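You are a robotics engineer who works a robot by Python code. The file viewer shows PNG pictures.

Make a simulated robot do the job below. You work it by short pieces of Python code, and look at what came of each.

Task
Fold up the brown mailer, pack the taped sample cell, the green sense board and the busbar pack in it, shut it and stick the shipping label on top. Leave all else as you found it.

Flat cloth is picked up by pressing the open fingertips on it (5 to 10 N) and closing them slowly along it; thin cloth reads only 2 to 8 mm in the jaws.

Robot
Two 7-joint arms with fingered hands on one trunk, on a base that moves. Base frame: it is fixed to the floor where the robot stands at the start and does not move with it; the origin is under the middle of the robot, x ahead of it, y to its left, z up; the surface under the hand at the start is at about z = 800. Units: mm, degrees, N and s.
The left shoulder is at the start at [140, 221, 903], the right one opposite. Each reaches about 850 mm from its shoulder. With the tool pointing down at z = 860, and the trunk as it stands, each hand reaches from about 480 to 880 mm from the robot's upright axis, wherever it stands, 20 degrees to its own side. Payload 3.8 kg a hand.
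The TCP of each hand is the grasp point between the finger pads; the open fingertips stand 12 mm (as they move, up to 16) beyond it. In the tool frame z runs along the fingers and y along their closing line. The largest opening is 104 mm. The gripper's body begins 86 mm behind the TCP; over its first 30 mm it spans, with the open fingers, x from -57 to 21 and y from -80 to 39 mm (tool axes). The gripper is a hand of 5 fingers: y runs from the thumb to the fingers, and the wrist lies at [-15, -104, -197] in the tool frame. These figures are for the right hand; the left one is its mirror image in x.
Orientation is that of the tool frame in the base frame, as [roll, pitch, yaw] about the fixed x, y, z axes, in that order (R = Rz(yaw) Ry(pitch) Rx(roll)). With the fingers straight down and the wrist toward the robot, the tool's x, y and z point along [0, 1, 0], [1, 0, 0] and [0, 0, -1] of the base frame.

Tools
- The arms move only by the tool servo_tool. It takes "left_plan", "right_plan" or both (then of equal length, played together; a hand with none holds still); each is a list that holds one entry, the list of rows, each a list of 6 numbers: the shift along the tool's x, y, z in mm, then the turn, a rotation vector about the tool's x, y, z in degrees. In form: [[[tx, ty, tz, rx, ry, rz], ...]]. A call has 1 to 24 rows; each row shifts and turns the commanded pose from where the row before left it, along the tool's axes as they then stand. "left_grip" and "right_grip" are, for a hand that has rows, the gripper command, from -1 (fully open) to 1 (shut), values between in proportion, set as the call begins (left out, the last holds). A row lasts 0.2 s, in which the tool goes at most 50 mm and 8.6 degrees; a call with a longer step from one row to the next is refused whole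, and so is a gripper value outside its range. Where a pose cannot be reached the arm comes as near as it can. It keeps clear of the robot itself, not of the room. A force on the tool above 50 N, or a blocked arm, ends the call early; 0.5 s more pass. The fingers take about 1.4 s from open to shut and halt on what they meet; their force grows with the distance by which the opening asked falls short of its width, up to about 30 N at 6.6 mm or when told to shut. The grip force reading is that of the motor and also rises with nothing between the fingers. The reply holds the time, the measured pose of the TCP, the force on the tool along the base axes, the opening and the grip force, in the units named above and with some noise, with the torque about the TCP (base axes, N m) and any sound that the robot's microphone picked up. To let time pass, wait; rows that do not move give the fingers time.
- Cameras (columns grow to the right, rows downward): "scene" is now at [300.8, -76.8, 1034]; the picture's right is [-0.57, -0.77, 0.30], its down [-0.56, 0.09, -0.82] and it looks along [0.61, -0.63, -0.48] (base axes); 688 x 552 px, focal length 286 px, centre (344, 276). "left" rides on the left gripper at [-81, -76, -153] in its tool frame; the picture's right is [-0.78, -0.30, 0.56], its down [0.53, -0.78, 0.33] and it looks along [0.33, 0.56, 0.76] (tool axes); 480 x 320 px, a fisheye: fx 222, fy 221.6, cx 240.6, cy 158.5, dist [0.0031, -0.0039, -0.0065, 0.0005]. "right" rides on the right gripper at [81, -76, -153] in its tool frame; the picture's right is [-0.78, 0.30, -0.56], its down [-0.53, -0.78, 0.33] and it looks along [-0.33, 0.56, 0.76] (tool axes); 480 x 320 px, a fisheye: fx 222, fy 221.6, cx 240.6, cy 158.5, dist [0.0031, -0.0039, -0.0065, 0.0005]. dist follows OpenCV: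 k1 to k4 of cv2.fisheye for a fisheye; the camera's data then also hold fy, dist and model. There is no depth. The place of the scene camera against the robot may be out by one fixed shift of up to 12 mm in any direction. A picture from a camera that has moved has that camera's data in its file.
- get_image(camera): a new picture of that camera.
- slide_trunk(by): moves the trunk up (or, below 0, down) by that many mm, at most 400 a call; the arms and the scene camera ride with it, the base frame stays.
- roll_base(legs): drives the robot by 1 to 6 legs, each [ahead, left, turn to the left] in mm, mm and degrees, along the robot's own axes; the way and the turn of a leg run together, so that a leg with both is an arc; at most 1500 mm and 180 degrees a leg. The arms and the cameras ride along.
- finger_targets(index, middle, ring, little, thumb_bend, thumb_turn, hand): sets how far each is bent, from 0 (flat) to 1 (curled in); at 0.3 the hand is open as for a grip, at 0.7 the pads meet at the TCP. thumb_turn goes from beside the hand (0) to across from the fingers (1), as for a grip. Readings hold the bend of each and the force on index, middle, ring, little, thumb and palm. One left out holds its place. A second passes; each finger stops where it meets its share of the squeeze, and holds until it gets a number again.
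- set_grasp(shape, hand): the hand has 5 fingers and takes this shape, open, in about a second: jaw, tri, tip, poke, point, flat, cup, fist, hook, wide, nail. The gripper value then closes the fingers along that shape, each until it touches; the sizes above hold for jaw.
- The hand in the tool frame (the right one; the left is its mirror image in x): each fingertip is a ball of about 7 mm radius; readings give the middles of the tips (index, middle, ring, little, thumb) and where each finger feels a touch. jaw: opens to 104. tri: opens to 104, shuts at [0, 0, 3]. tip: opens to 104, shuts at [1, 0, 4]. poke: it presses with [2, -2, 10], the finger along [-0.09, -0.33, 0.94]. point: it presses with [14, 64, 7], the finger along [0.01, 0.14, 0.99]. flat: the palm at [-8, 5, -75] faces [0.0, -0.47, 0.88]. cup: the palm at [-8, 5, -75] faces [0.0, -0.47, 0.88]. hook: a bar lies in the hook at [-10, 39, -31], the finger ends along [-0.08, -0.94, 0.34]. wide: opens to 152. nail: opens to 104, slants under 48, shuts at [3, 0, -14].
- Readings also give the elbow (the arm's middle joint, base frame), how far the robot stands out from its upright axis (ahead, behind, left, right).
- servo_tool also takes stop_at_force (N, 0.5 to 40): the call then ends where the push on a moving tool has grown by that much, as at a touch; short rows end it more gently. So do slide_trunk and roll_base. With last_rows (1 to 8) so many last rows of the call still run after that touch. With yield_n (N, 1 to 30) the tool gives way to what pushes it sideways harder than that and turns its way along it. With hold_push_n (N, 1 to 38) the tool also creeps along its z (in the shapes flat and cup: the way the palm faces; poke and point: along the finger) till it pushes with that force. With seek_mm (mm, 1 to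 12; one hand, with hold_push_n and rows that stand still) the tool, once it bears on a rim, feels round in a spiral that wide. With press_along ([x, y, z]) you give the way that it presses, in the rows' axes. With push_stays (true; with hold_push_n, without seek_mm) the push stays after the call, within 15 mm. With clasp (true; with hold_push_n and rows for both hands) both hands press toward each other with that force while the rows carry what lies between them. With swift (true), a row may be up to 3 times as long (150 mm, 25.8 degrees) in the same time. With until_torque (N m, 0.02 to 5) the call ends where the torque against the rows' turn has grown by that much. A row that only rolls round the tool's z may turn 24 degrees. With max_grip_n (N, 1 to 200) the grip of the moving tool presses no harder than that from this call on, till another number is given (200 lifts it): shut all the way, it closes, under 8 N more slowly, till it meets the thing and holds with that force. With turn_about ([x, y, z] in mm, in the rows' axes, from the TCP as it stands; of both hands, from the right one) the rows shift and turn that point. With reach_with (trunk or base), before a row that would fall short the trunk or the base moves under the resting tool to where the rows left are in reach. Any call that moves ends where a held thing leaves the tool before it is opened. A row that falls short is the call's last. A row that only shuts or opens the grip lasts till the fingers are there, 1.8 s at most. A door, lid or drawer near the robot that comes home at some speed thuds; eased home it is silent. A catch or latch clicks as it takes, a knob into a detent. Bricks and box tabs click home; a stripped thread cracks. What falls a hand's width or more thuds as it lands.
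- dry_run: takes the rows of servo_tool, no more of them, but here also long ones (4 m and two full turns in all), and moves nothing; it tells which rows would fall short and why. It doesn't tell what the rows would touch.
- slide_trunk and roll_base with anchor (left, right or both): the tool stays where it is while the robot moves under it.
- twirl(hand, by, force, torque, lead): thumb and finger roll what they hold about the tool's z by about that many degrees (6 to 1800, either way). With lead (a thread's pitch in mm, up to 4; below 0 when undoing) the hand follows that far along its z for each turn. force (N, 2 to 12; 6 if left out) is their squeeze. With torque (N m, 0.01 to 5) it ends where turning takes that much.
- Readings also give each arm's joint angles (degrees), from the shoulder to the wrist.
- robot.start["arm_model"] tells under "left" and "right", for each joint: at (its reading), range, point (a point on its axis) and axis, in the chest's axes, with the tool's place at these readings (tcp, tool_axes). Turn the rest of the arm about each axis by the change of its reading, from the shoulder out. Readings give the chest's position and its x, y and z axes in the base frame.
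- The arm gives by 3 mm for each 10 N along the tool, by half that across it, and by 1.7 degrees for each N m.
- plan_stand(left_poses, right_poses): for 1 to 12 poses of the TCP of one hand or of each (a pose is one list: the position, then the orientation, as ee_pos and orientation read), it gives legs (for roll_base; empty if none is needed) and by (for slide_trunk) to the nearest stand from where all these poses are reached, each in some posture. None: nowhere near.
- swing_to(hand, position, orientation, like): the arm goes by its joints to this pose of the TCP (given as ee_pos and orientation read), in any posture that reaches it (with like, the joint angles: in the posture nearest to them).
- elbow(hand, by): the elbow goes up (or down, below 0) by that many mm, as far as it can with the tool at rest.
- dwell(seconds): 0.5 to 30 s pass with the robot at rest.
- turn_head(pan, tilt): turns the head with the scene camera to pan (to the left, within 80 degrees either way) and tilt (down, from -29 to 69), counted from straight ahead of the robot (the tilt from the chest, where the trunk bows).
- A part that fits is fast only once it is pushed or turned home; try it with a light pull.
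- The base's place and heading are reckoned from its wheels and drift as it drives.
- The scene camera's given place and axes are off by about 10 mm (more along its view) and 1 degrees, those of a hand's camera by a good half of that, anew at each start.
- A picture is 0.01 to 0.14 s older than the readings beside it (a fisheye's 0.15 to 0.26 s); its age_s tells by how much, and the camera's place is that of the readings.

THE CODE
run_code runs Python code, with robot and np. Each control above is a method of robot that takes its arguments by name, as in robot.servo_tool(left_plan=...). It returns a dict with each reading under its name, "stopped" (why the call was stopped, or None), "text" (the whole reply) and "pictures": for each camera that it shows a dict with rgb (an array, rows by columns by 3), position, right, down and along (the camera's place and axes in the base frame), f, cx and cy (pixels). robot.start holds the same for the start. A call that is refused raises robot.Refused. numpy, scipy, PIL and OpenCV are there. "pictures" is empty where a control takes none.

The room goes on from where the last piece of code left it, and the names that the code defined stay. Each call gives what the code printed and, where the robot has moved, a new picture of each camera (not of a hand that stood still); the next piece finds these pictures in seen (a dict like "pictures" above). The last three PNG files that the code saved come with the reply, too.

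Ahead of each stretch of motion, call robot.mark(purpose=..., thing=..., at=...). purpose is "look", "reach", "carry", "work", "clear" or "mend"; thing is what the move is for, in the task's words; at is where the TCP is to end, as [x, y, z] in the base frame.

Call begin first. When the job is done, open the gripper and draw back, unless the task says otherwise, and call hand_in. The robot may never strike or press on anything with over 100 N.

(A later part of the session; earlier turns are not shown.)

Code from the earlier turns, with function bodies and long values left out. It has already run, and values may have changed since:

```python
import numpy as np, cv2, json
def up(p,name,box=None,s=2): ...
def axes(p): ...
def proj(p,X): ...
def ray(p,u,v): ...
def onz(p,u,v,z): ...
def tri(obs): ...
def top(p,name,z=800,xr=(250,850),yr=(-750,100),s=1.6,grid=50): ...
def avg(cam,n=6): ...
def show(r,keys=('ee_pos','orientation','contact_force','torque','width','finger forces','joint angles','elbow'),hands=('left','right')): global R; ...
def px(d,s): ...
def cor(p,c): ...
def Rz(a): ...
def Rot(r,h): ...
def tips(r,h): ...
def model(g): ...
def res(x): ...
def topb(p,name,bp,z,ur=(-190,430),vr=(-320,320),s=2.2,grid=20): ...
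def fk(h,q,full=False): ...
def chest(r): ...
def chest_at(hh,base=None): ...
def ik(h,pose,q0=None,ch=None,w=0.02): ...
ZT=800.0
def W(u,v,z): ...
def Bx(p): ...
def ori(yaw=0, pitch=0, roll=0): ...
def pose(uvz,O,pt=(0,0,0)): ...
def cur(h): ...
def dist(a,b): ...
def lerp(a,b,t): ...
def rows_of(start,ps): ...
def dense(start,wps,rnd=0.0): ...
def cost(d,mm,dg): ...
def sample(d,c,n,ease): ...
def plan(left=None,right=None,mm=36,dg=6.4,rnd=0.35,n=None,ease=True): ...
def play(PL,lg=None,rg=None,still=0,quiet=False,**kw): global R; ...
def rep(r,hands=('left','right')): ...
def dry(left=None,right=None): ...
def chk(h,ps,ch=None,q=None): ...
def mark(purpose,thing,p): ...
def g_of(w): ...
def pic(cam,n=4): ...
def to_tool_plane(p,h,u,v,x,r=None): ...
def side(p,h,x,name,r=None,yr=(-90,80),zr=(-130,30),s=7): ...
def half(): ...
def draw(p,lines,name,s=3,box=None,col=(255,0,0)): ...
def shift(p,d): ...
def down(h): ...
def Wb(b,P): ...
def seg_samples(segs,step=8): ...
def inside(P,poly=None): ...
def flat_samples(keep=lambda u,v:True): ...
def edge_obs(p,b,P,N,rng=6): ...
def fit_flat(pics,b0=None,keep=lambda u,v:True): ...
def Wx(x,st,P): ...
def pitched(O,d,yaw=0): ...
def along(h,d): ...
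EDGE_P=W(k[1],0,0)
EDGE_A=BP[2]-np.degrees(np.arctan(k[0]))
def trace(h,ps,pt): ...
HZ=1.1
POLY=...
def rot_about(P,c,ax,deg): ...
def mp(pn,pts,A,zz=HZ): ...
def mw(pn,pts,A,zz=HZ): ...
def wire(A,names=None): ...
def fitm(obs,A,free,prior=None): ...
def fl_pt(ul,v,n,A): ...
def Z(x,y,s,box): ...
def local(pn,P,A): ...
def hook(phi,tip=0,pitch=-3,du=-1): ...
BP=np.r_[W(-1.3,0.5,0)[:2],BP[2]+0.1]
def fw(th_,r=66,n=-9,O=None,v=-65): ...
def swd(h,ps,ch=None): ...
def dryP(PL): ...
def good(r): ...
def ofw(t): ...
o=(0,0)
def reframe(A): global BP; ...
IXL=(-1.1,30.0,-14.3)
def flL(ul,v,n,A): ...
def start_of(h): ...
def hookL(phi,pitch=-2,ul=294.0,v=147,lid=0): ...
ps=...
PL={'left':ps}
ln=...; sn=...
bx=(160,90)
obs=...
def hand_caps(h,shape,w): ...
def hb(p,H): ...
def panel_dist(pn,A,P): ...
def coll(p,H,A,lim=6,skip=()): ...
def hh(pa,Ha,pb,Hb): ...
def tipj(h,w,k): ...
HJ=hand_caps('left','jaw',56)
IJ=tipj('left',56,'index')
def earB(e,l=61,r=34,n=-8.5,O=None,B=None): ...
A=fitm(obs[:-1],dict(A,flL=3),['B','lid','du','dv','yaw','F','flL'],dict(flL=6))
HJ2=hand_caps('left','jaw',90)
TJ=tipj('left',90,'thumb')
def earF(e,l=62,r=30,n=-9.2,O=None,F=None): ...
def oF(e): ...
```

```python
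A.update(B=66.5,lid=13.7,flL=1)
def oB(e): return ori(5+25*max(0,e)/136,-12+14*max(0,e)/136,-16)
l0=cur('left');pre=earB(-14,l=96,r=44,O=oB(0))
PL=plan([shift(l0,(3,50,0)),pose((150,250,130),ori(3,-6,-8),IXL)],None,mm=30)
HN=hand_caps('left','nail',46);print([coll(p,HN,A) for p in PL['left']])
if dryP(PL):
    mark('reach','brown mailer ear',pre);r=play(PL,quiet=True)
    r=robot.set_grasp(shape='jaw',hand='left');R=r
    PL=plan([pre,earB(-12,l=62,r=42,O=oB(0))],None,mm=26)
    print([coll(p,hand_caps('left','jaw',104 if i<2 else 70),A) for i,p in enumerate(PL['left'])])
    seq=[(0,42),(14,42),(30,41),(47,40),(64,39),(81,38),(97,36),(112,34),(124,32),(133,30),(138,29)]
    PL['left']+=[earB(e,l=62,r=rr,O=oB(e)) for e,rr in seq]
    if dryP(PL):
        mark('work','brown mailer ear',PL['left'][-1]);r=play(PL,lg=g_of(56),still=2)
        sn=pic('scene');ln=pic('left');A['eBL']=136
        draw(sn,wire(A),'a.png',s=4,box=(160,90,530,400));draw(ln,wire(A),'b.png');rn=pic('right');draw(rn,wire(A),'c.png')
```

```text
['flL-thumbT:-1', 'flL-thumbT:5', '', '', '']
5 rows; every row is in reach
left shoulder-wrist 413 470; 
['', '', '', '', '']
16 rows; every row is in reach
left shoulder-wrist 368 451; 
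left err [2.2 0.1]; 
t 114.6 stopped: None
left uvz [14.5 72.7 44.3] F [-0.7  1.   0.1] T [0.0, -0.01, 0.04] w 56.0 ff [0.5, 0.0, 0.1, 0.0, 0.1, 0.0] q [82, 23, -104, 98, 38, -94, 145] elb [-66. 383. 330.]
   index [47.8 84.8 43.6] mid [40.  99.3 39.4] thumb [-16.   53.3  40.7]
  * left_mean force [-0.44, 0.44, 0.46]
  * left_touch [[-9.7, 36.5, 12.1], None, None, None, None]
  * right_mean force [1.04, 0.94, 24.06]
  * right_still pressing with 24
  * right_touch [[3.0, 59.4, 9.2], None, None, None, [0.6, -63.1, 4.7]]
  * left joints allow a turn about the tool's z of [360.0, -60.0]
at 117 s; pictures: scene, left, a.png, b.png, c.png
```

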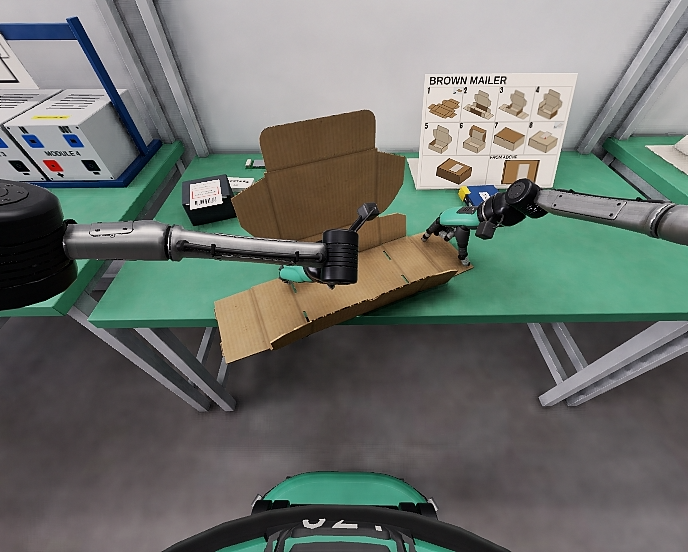

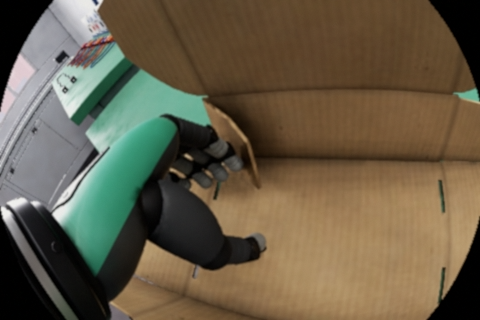

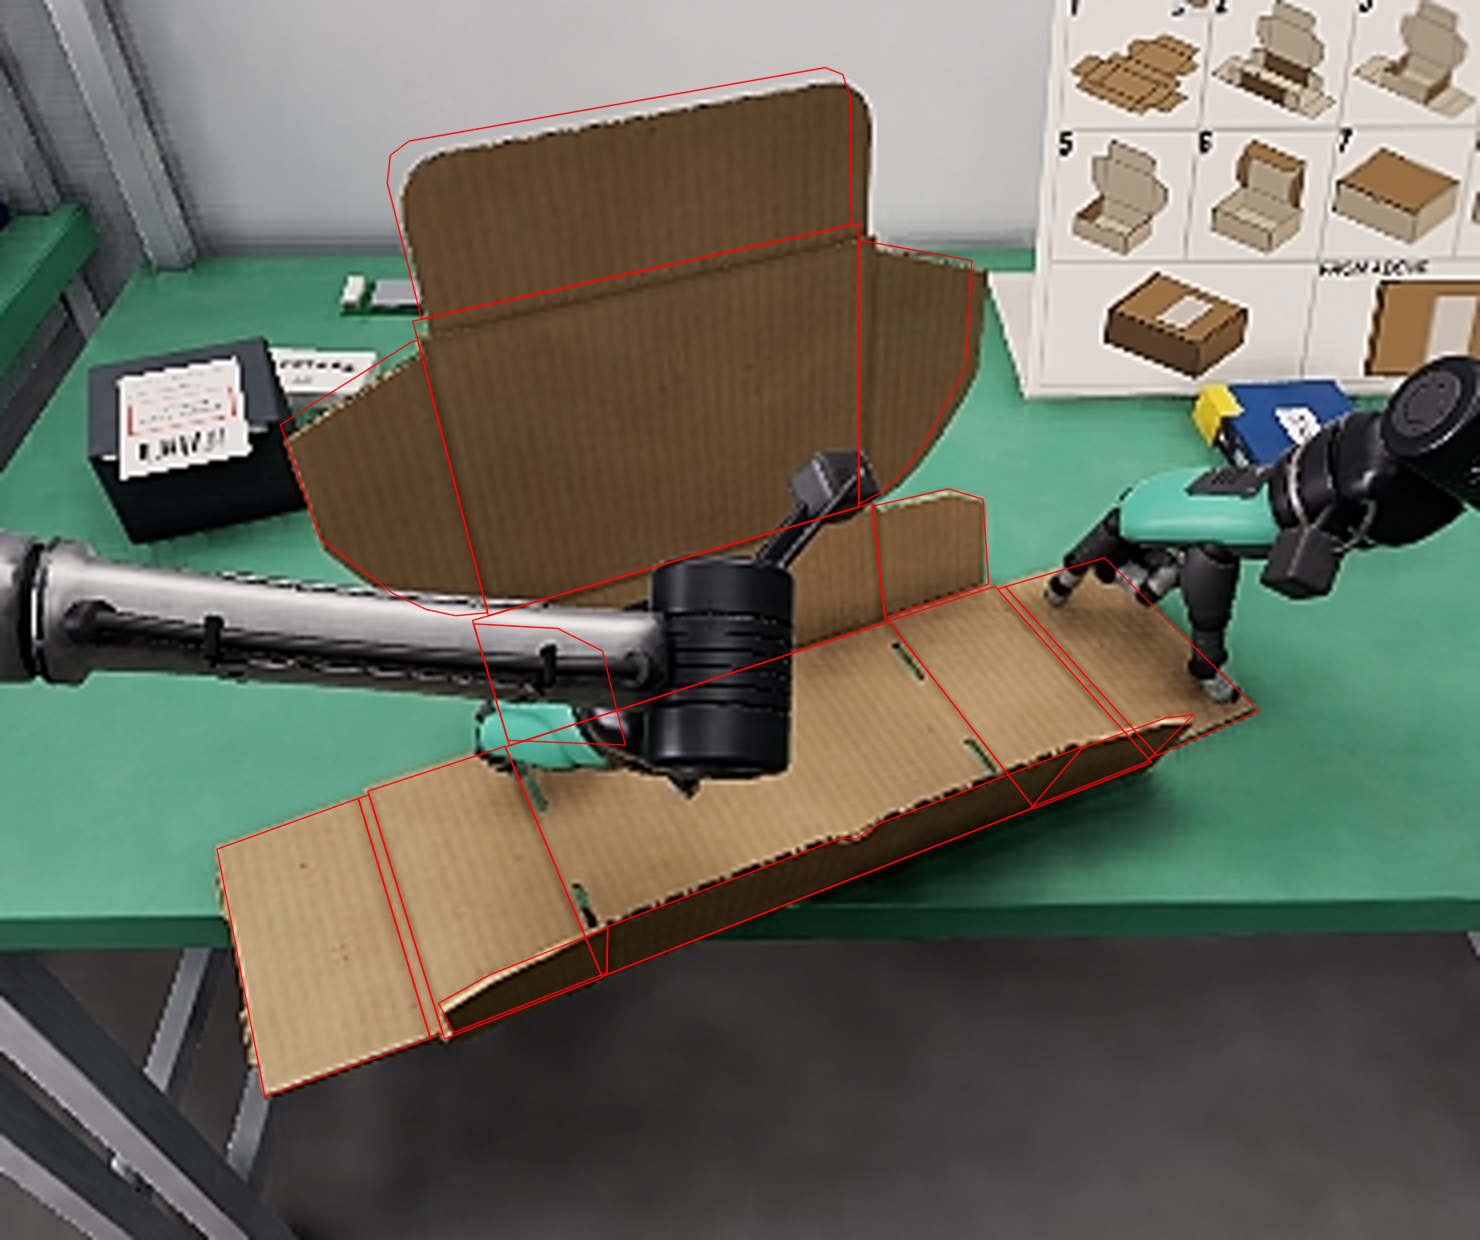

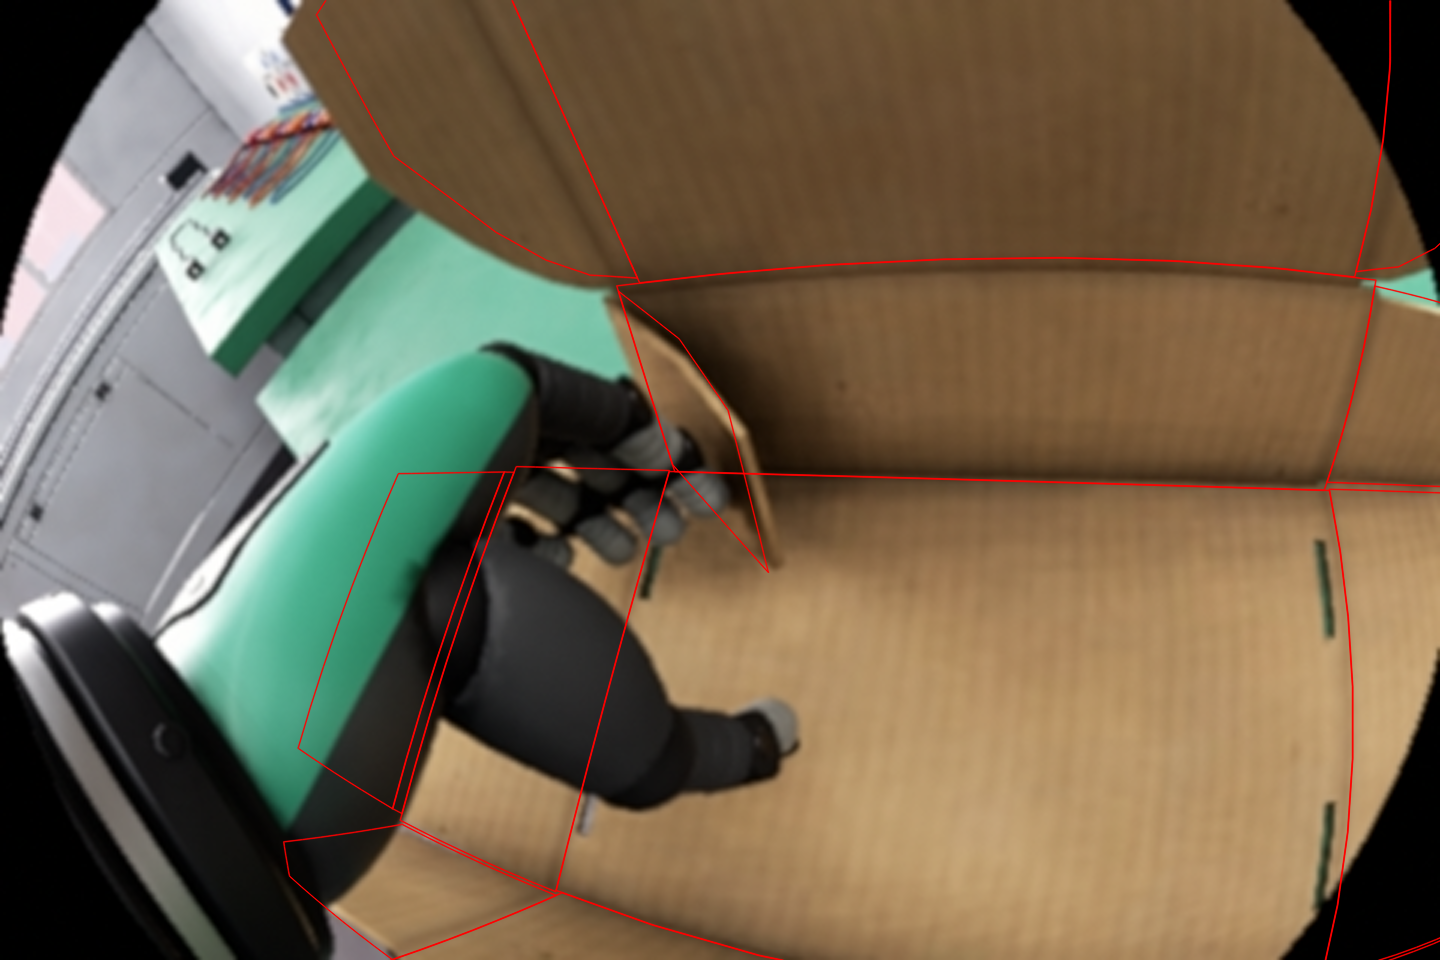

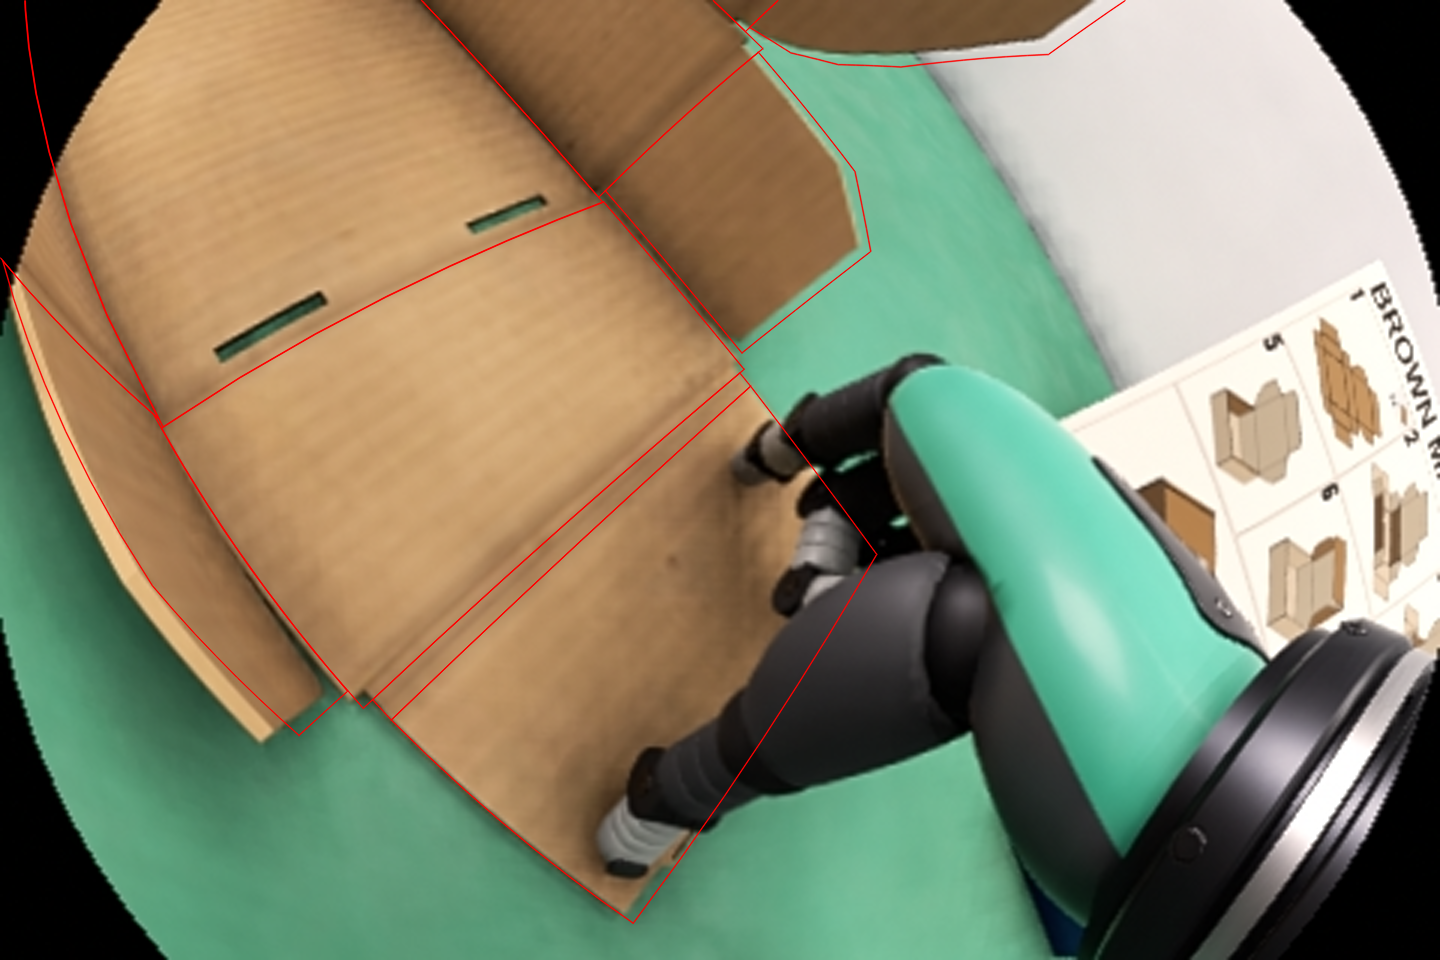

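```python
A['B']=69
ps=[earB(e,l=62,r=rr,O=oB(e),B=70) for e,rr in[(133,28.5),(122,28),(108,27),(95,26.5),(84,26),(75,25.5),(66,25)]]
e_=ps[-1];preF=earF(-22,l=92,r=42,O=oF(0))
mid=pose((-20,245,60),ori(-5,14,-8))
pre2=earF(-14,l=63,r=42,O=oF(0))
mark('clear','brown mailer ear',mid);r=play({'left':ps})
PL=plan([shift(ps[-1],(-6,50,8)),mid,preF,pre2],None,mm=30,dg=6,rnd=.4)
print([coll(p,hand_caps('left','jaw',min(90,56+12*i)),dict(A,eBL=75)) for i,p in enumerate(PL['left'])])
sn=pic('scene');ln=pic('left');A['eBL']=75
draw(sn,wire(A),'a.png',s=4,box=(160,90,530,400));draw(ln,wire(A),'b.png');dryP(PL)
```

```text
left err [2.1 0.3]; 
t 119.4 stopped: None
left uvz [  4.6 152.7  49. ] F [-0.3  0.7 -1. ] T [0.01, -0.01, -0.01] w 56.0 ff [0.0, 0.0, 0.0, 0.1, 0.0, 0.0] q [84, 47, -107, 118, 35, -77, 132] elb [-70. 503. 355.]
   index [ 39.5 155.5  44. ] mid [ 35.2 171.4  39.7] thumb [-30.1 141.8  50. ]
  * right_still pressing with 24
  * right_touch [[2.8, 58.7, 8.5], None, None, None, [0.2, -63.2, 3.8]]
  * left joints allow a turn about the tool's z of [360.0, -70.0]
['', '', '', '', '', '', '', '', '', '', '', '']
12 rows; every row is in reach
left shoulder-wrist 275 357;
at 123 s; pictures: scene, left, a.png, b.png
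```

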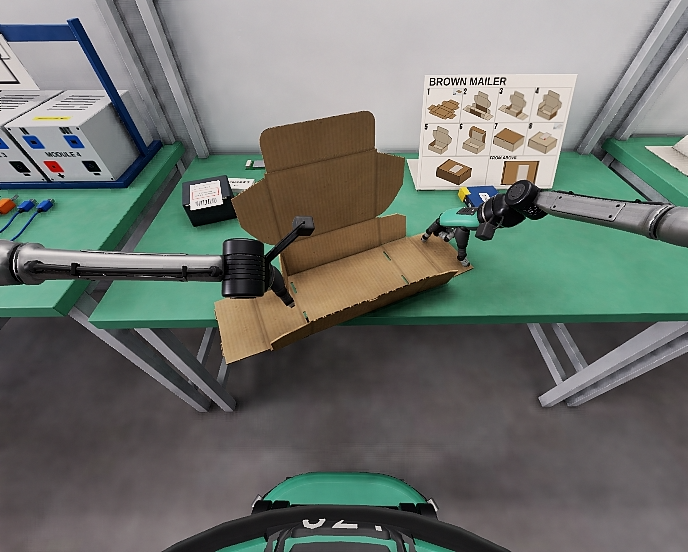

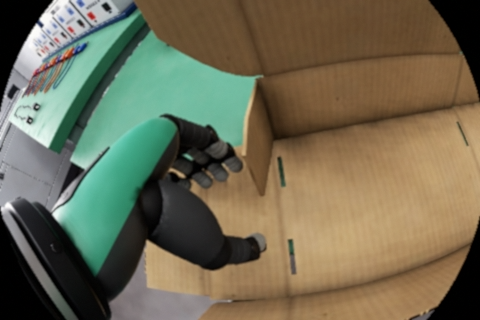

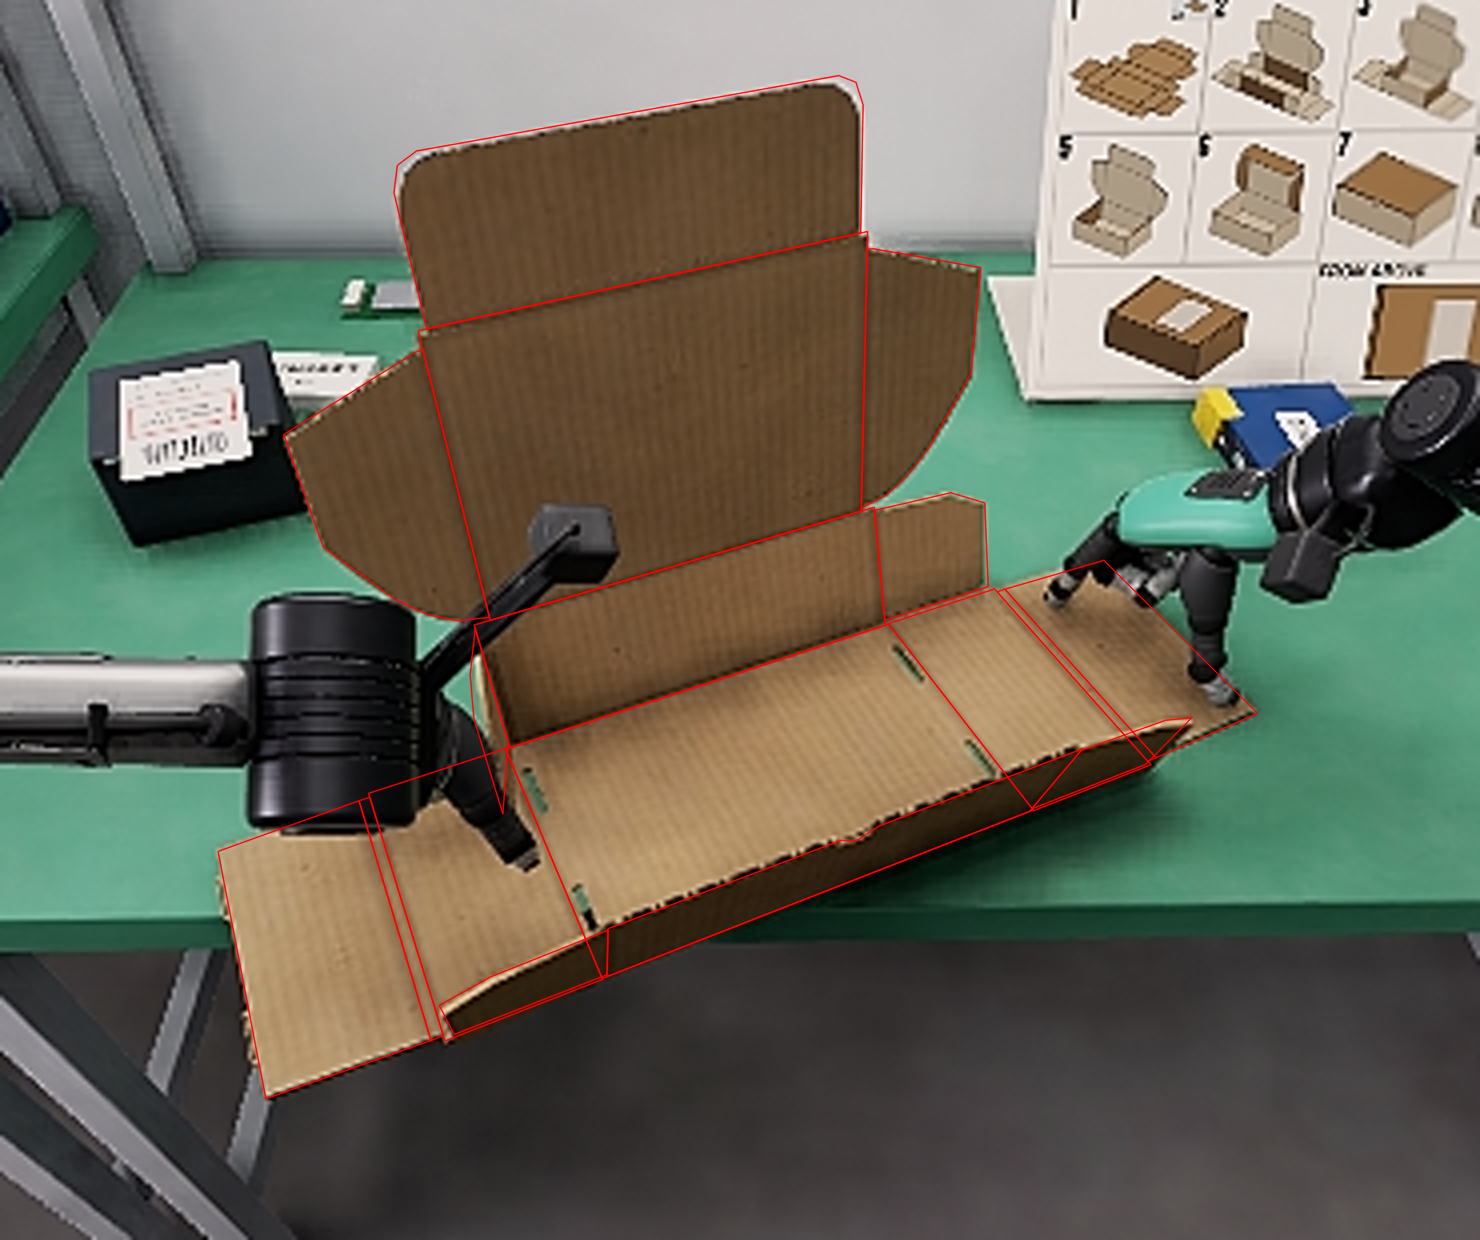

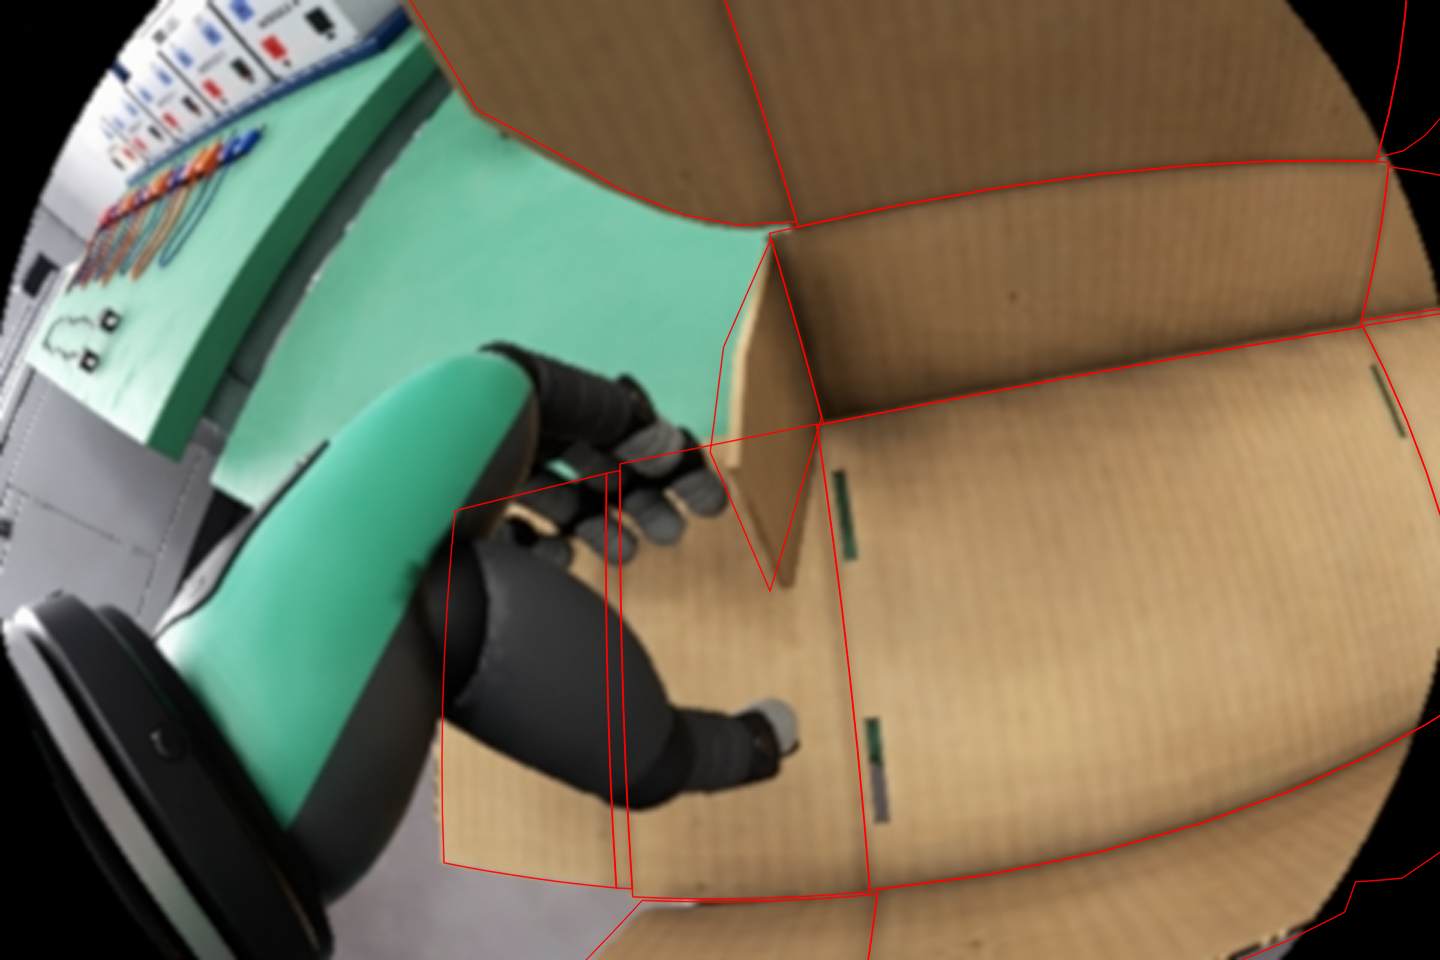

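```python
import inspect
print(A,BP)
sn=pic('scene')
draw(sn,wire(A),'a.png',s=4,box=(160,90,530,400))
up(sn,'b.png',(0,0,688,552),2)
```

```text
{'B': 69, 'lid': 13.7, 'F': np.float64(74.79233302653084), 'yaw': 0, 'du': 0, 'dv': 0, 'flL': 1, 'eBL': 75} [ 283.38 -480.56   15.62]
at 125 s; pictures: a.png, b.png
```

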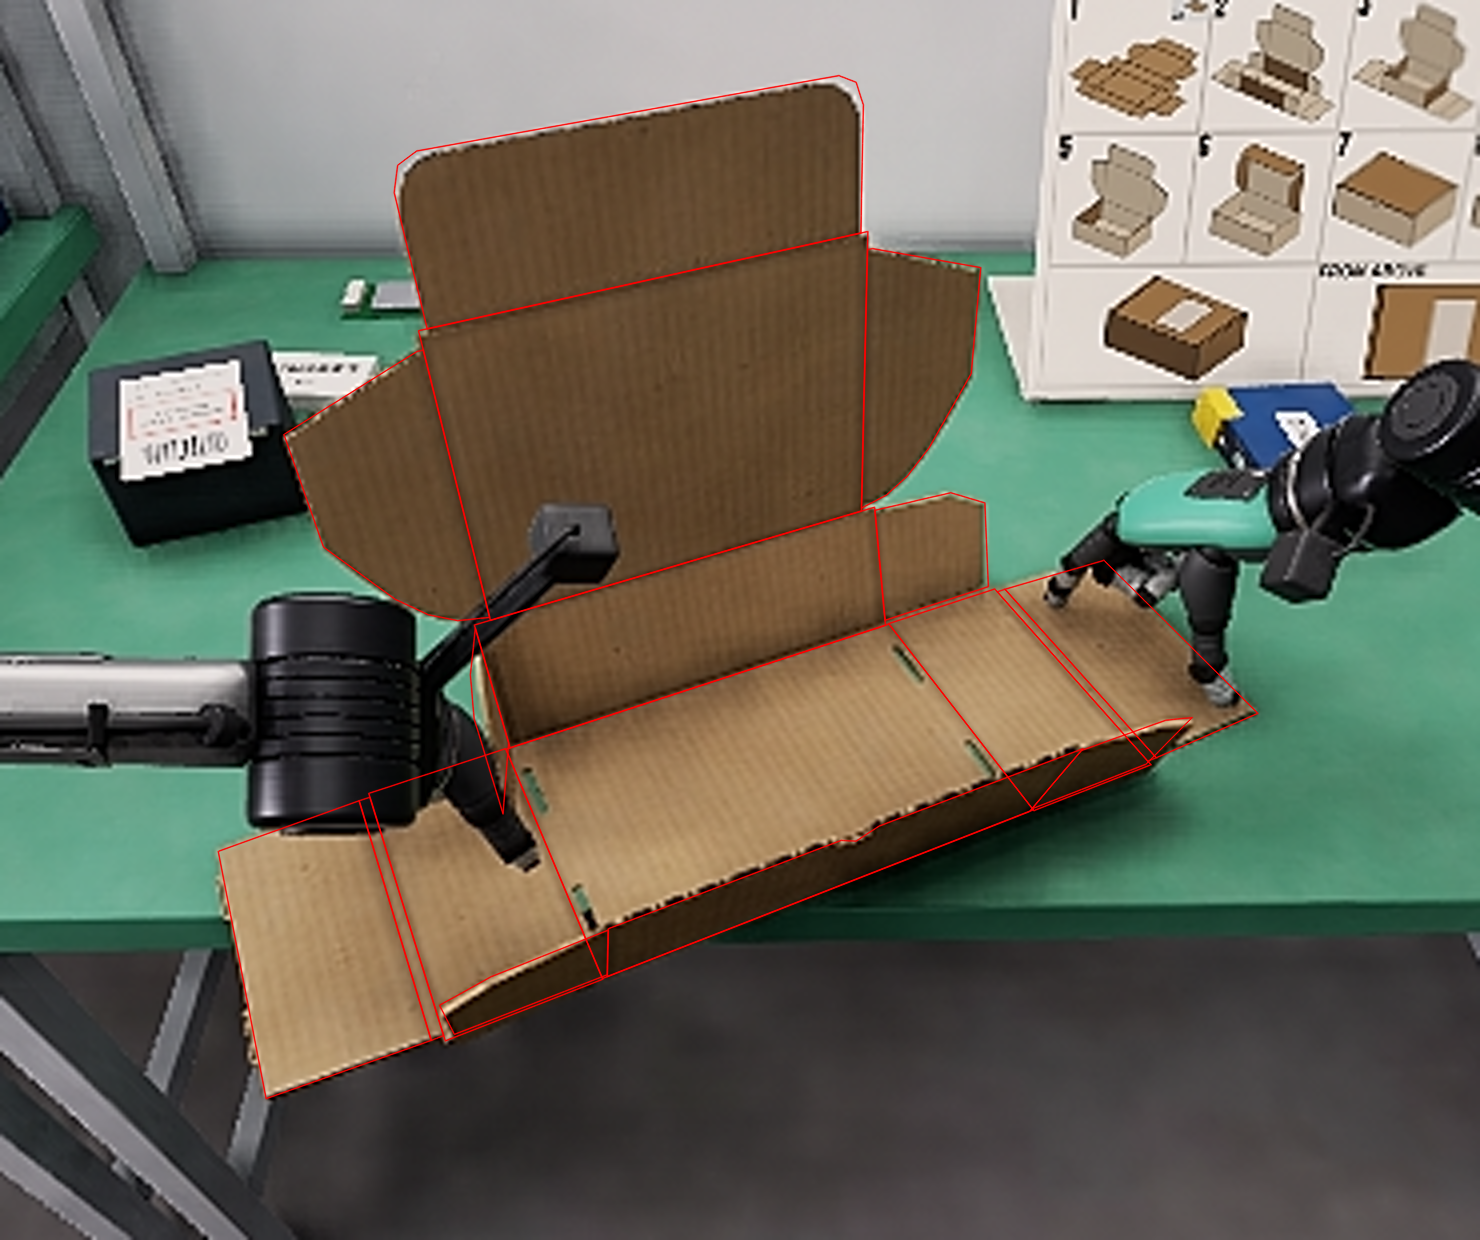

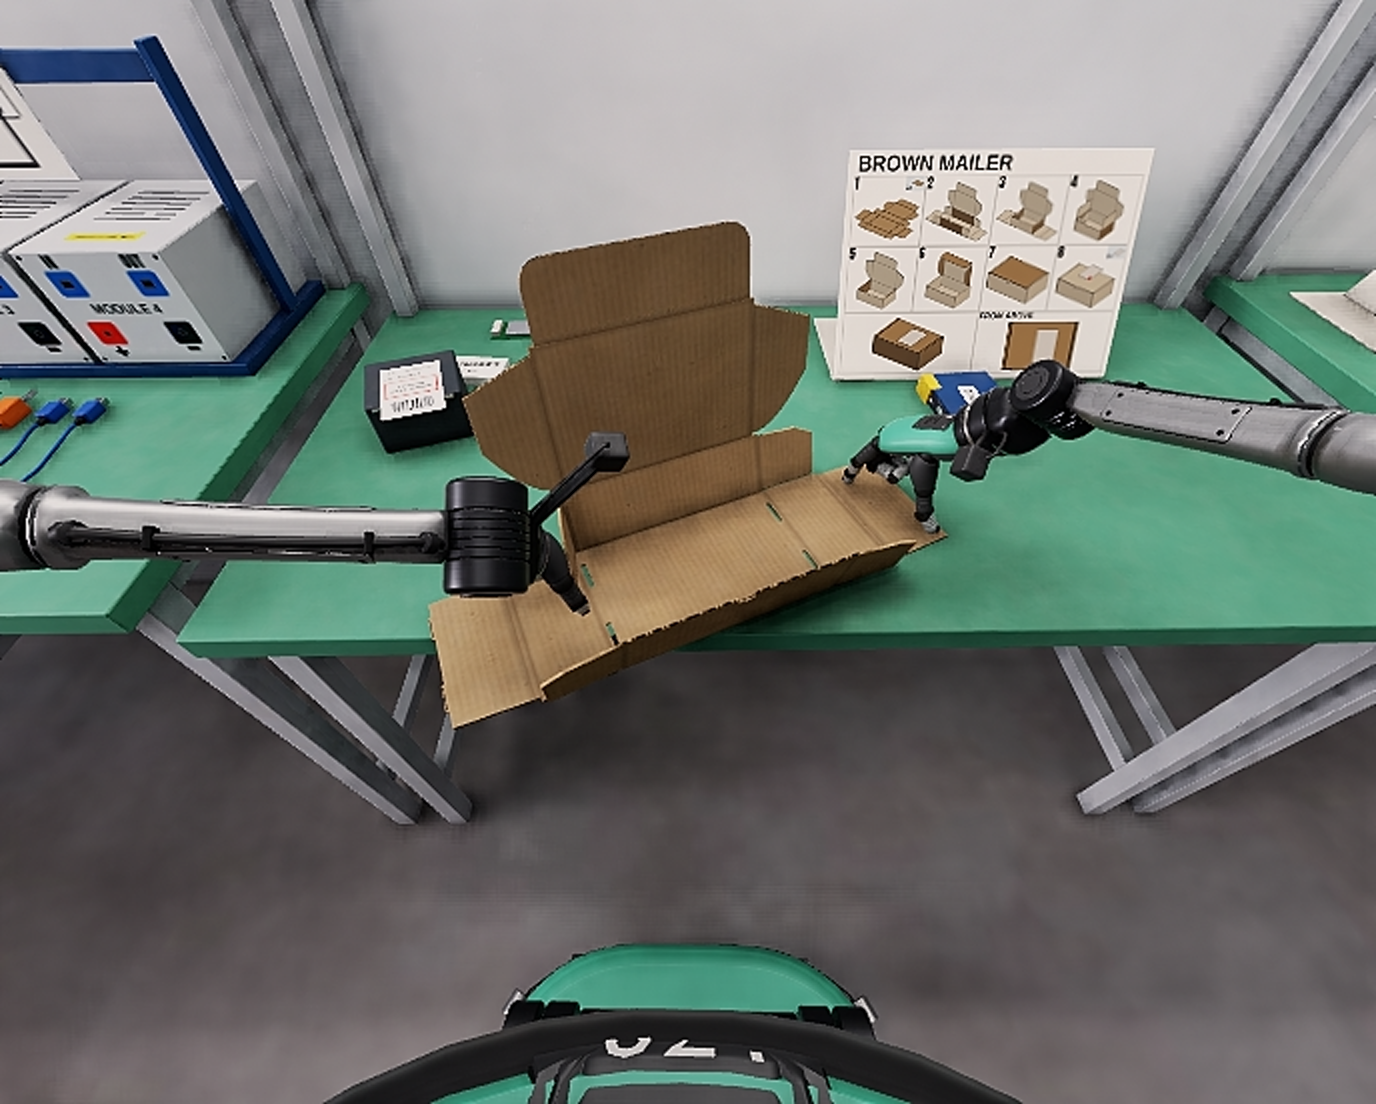

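```python
A['eBL']=79
print(TJ)
for p in PL['left']: print(Bx(p[0]).round(0), coll(p,HJ2,A))
es=np.linspace(0,138,8)
FP=[earF(e,l=62,r=42-13*e/138,O=oF(e)) for e in es]
for e,p in zip(es,FP): print(round(e),Bx(p[0]).round(0),coll(p,HJ2,dict(A,eFL=e)), np.round(swd('left',[p])))
print(R['text'])
```

```text
(0, -52.56730769230769, 2.6)
[  2. 173.  52.] 
[ -0. 195.  54.] 
[ -5. 212.  56.] 
[ -9. 222.  58.] 
[-15. 232.  59.] 
[-24. 235.  60.] 
[-38. 230.  61.] 
[-55. 219.  62.] 
[-71. 207.  63.] 
[-83. 196.  64.] 
[-90. 182.  66.] 
[-78. 166.  69.] 
0 [-64. 169.  73.] eFL-thumb:1 eFL-thumbT:-0 [298.]
20 [-46. 161.  76.] eFL-thumb:1 eFL-thumbT:-0 [301.]
39 [-32. 148.  79.] eFL-thumb:3 eFL-thumbT:-0 [317.]
59 [-21. 129.  81.] eFL-thumb:5 eFL-thumbT:-0 [342.]
79 [-18. 107.  82.] eFL-thumbT:0 [371.]
99 [-21.  84.  81.] eFL-thumbT:0 [402.]
118 [-32.  62.  78.] eFL-thumbT:1 [432.]
138 [-50.  44.  74.] eFL-thumbT:1 [458.]
clock: 119.4
left_ee_pos: [246.7, -332.3, 849.0]
left_orientation: [-174.6, 16.1, 123.0]
left_contact_force: [-0.5, 0.6, -1.0]
left_torque: [0.01, -0.01, -0.01]
left_width: 56.0
left_gripper_force: 0.1
left_shape: jaw
left_bend: [0.49, 0.48, 0.48, 0.49, 0.49, 1.0]
left_finger forces: [0.0, 0.0, 0.0, 0.1, 0.0, 0.0]
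left_fingertips: [[-6.0, 34.7, 3.7], [11.0, 35.3, 3.2], [27.8, 35.7, 0.3], [41.8, 36.6, -13.4], [-0.3, -36.3, 2.5]]
left_joint angles: [84.0, 47.4, -107.0, 118.0, 35.1, -77.2, 131.9]
left_elbow: [80.6, -15.2, 1154.6]
right_ee_pos: [350.8, -722.8, 809.1]
right_orientation: [177.9, 0.3, 125.4]
right_contact_force: [1.7, 0.8, 25.2]
right_still pressing with: 24
right_torque: [0.3, -0.36, 0.05]
right_width: 95.3
right_gripper_force: 0.0
right_shape: nail
right_bend: [0.34, 0.93, 0.95, 0.96, 0.13, 0.97]
right_finger forces: [17.0, 0.1, 0.1, 0.0, 8.0, 0.0]
right_fingertips: [[0.3, 53.7, 3.4], [-9.0, -3.8, -47.0], [-24.6, -7.3, -55.8], [-35.8, -7.9, -62.7], [-0.3, -64.1, -1.9]]
right_touch: [[2.8, 58.7, 8.5], -, -, -, [0.2, -63.2, 3.8]]
right_joint angles: [82.6, 38.8, -107.5, 55.5, 129.9, -32.7, -51.7]
right_elbow: [-29.9, -804.9, 1138.4]
left joints allow a turn about the tool's z of: [360.0, -70.0]
trunk travel left (down, up): [-277.0, 179.0]
robot x, y, heading: [-232.3, -380.2, -9.7]
stands out: [689.0, 374.0, 487.0, 448.0]
chest position: [-241.4, -382.6, 1205.3]
chest axes: [[0.9828, -0.1656, -0.0823], [0.1661, 0.9861, -0.0011], [0.0814, -0.0126, 0.9966]]
head pan, tilt: [0.1, 45.1]
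at 125 s; pictures: none, as the robot has not moved
```

```python
mark('reach','brown mailer: front left ear',PL['left'][-1])
r=play(PL,lg=g_of(90))
sn=pic('scene');ln=pic('left')
draw(sn,wire(A),'a.png',s=4,box=(160,90,530,400))
draw(ln,wire(A),'b.png',s=3)
```

```text
left err [1.2 0.1]; 
t 127.8 stopped: None
left uvz [-79.  164.9  68.6] F [ 0.2  0.2 -0.4] T [-0.02, 0.0, -0.01] w 90.2 ff [0.1, 0.1, 0.1, 0.0, 0.1, 0.0] q [69, 48, -120, 134, -30, -94, 111] elb [-94. 521. 294.]
   index [-41.9 140.2  95. ] mid [-34.5 156.5  96.2] thumb [-116.   182.2   35.3]
  * right_still pressing with 24
  * right_touch [[2.8, 58.4, 7.2], None, None, None, [0.1, -64.3, 3.1]]
  * left joints allow a turn about the tool's z of [90.0, -110.0]
at 128 s; pictures: scene, left, a.png, b.png
```

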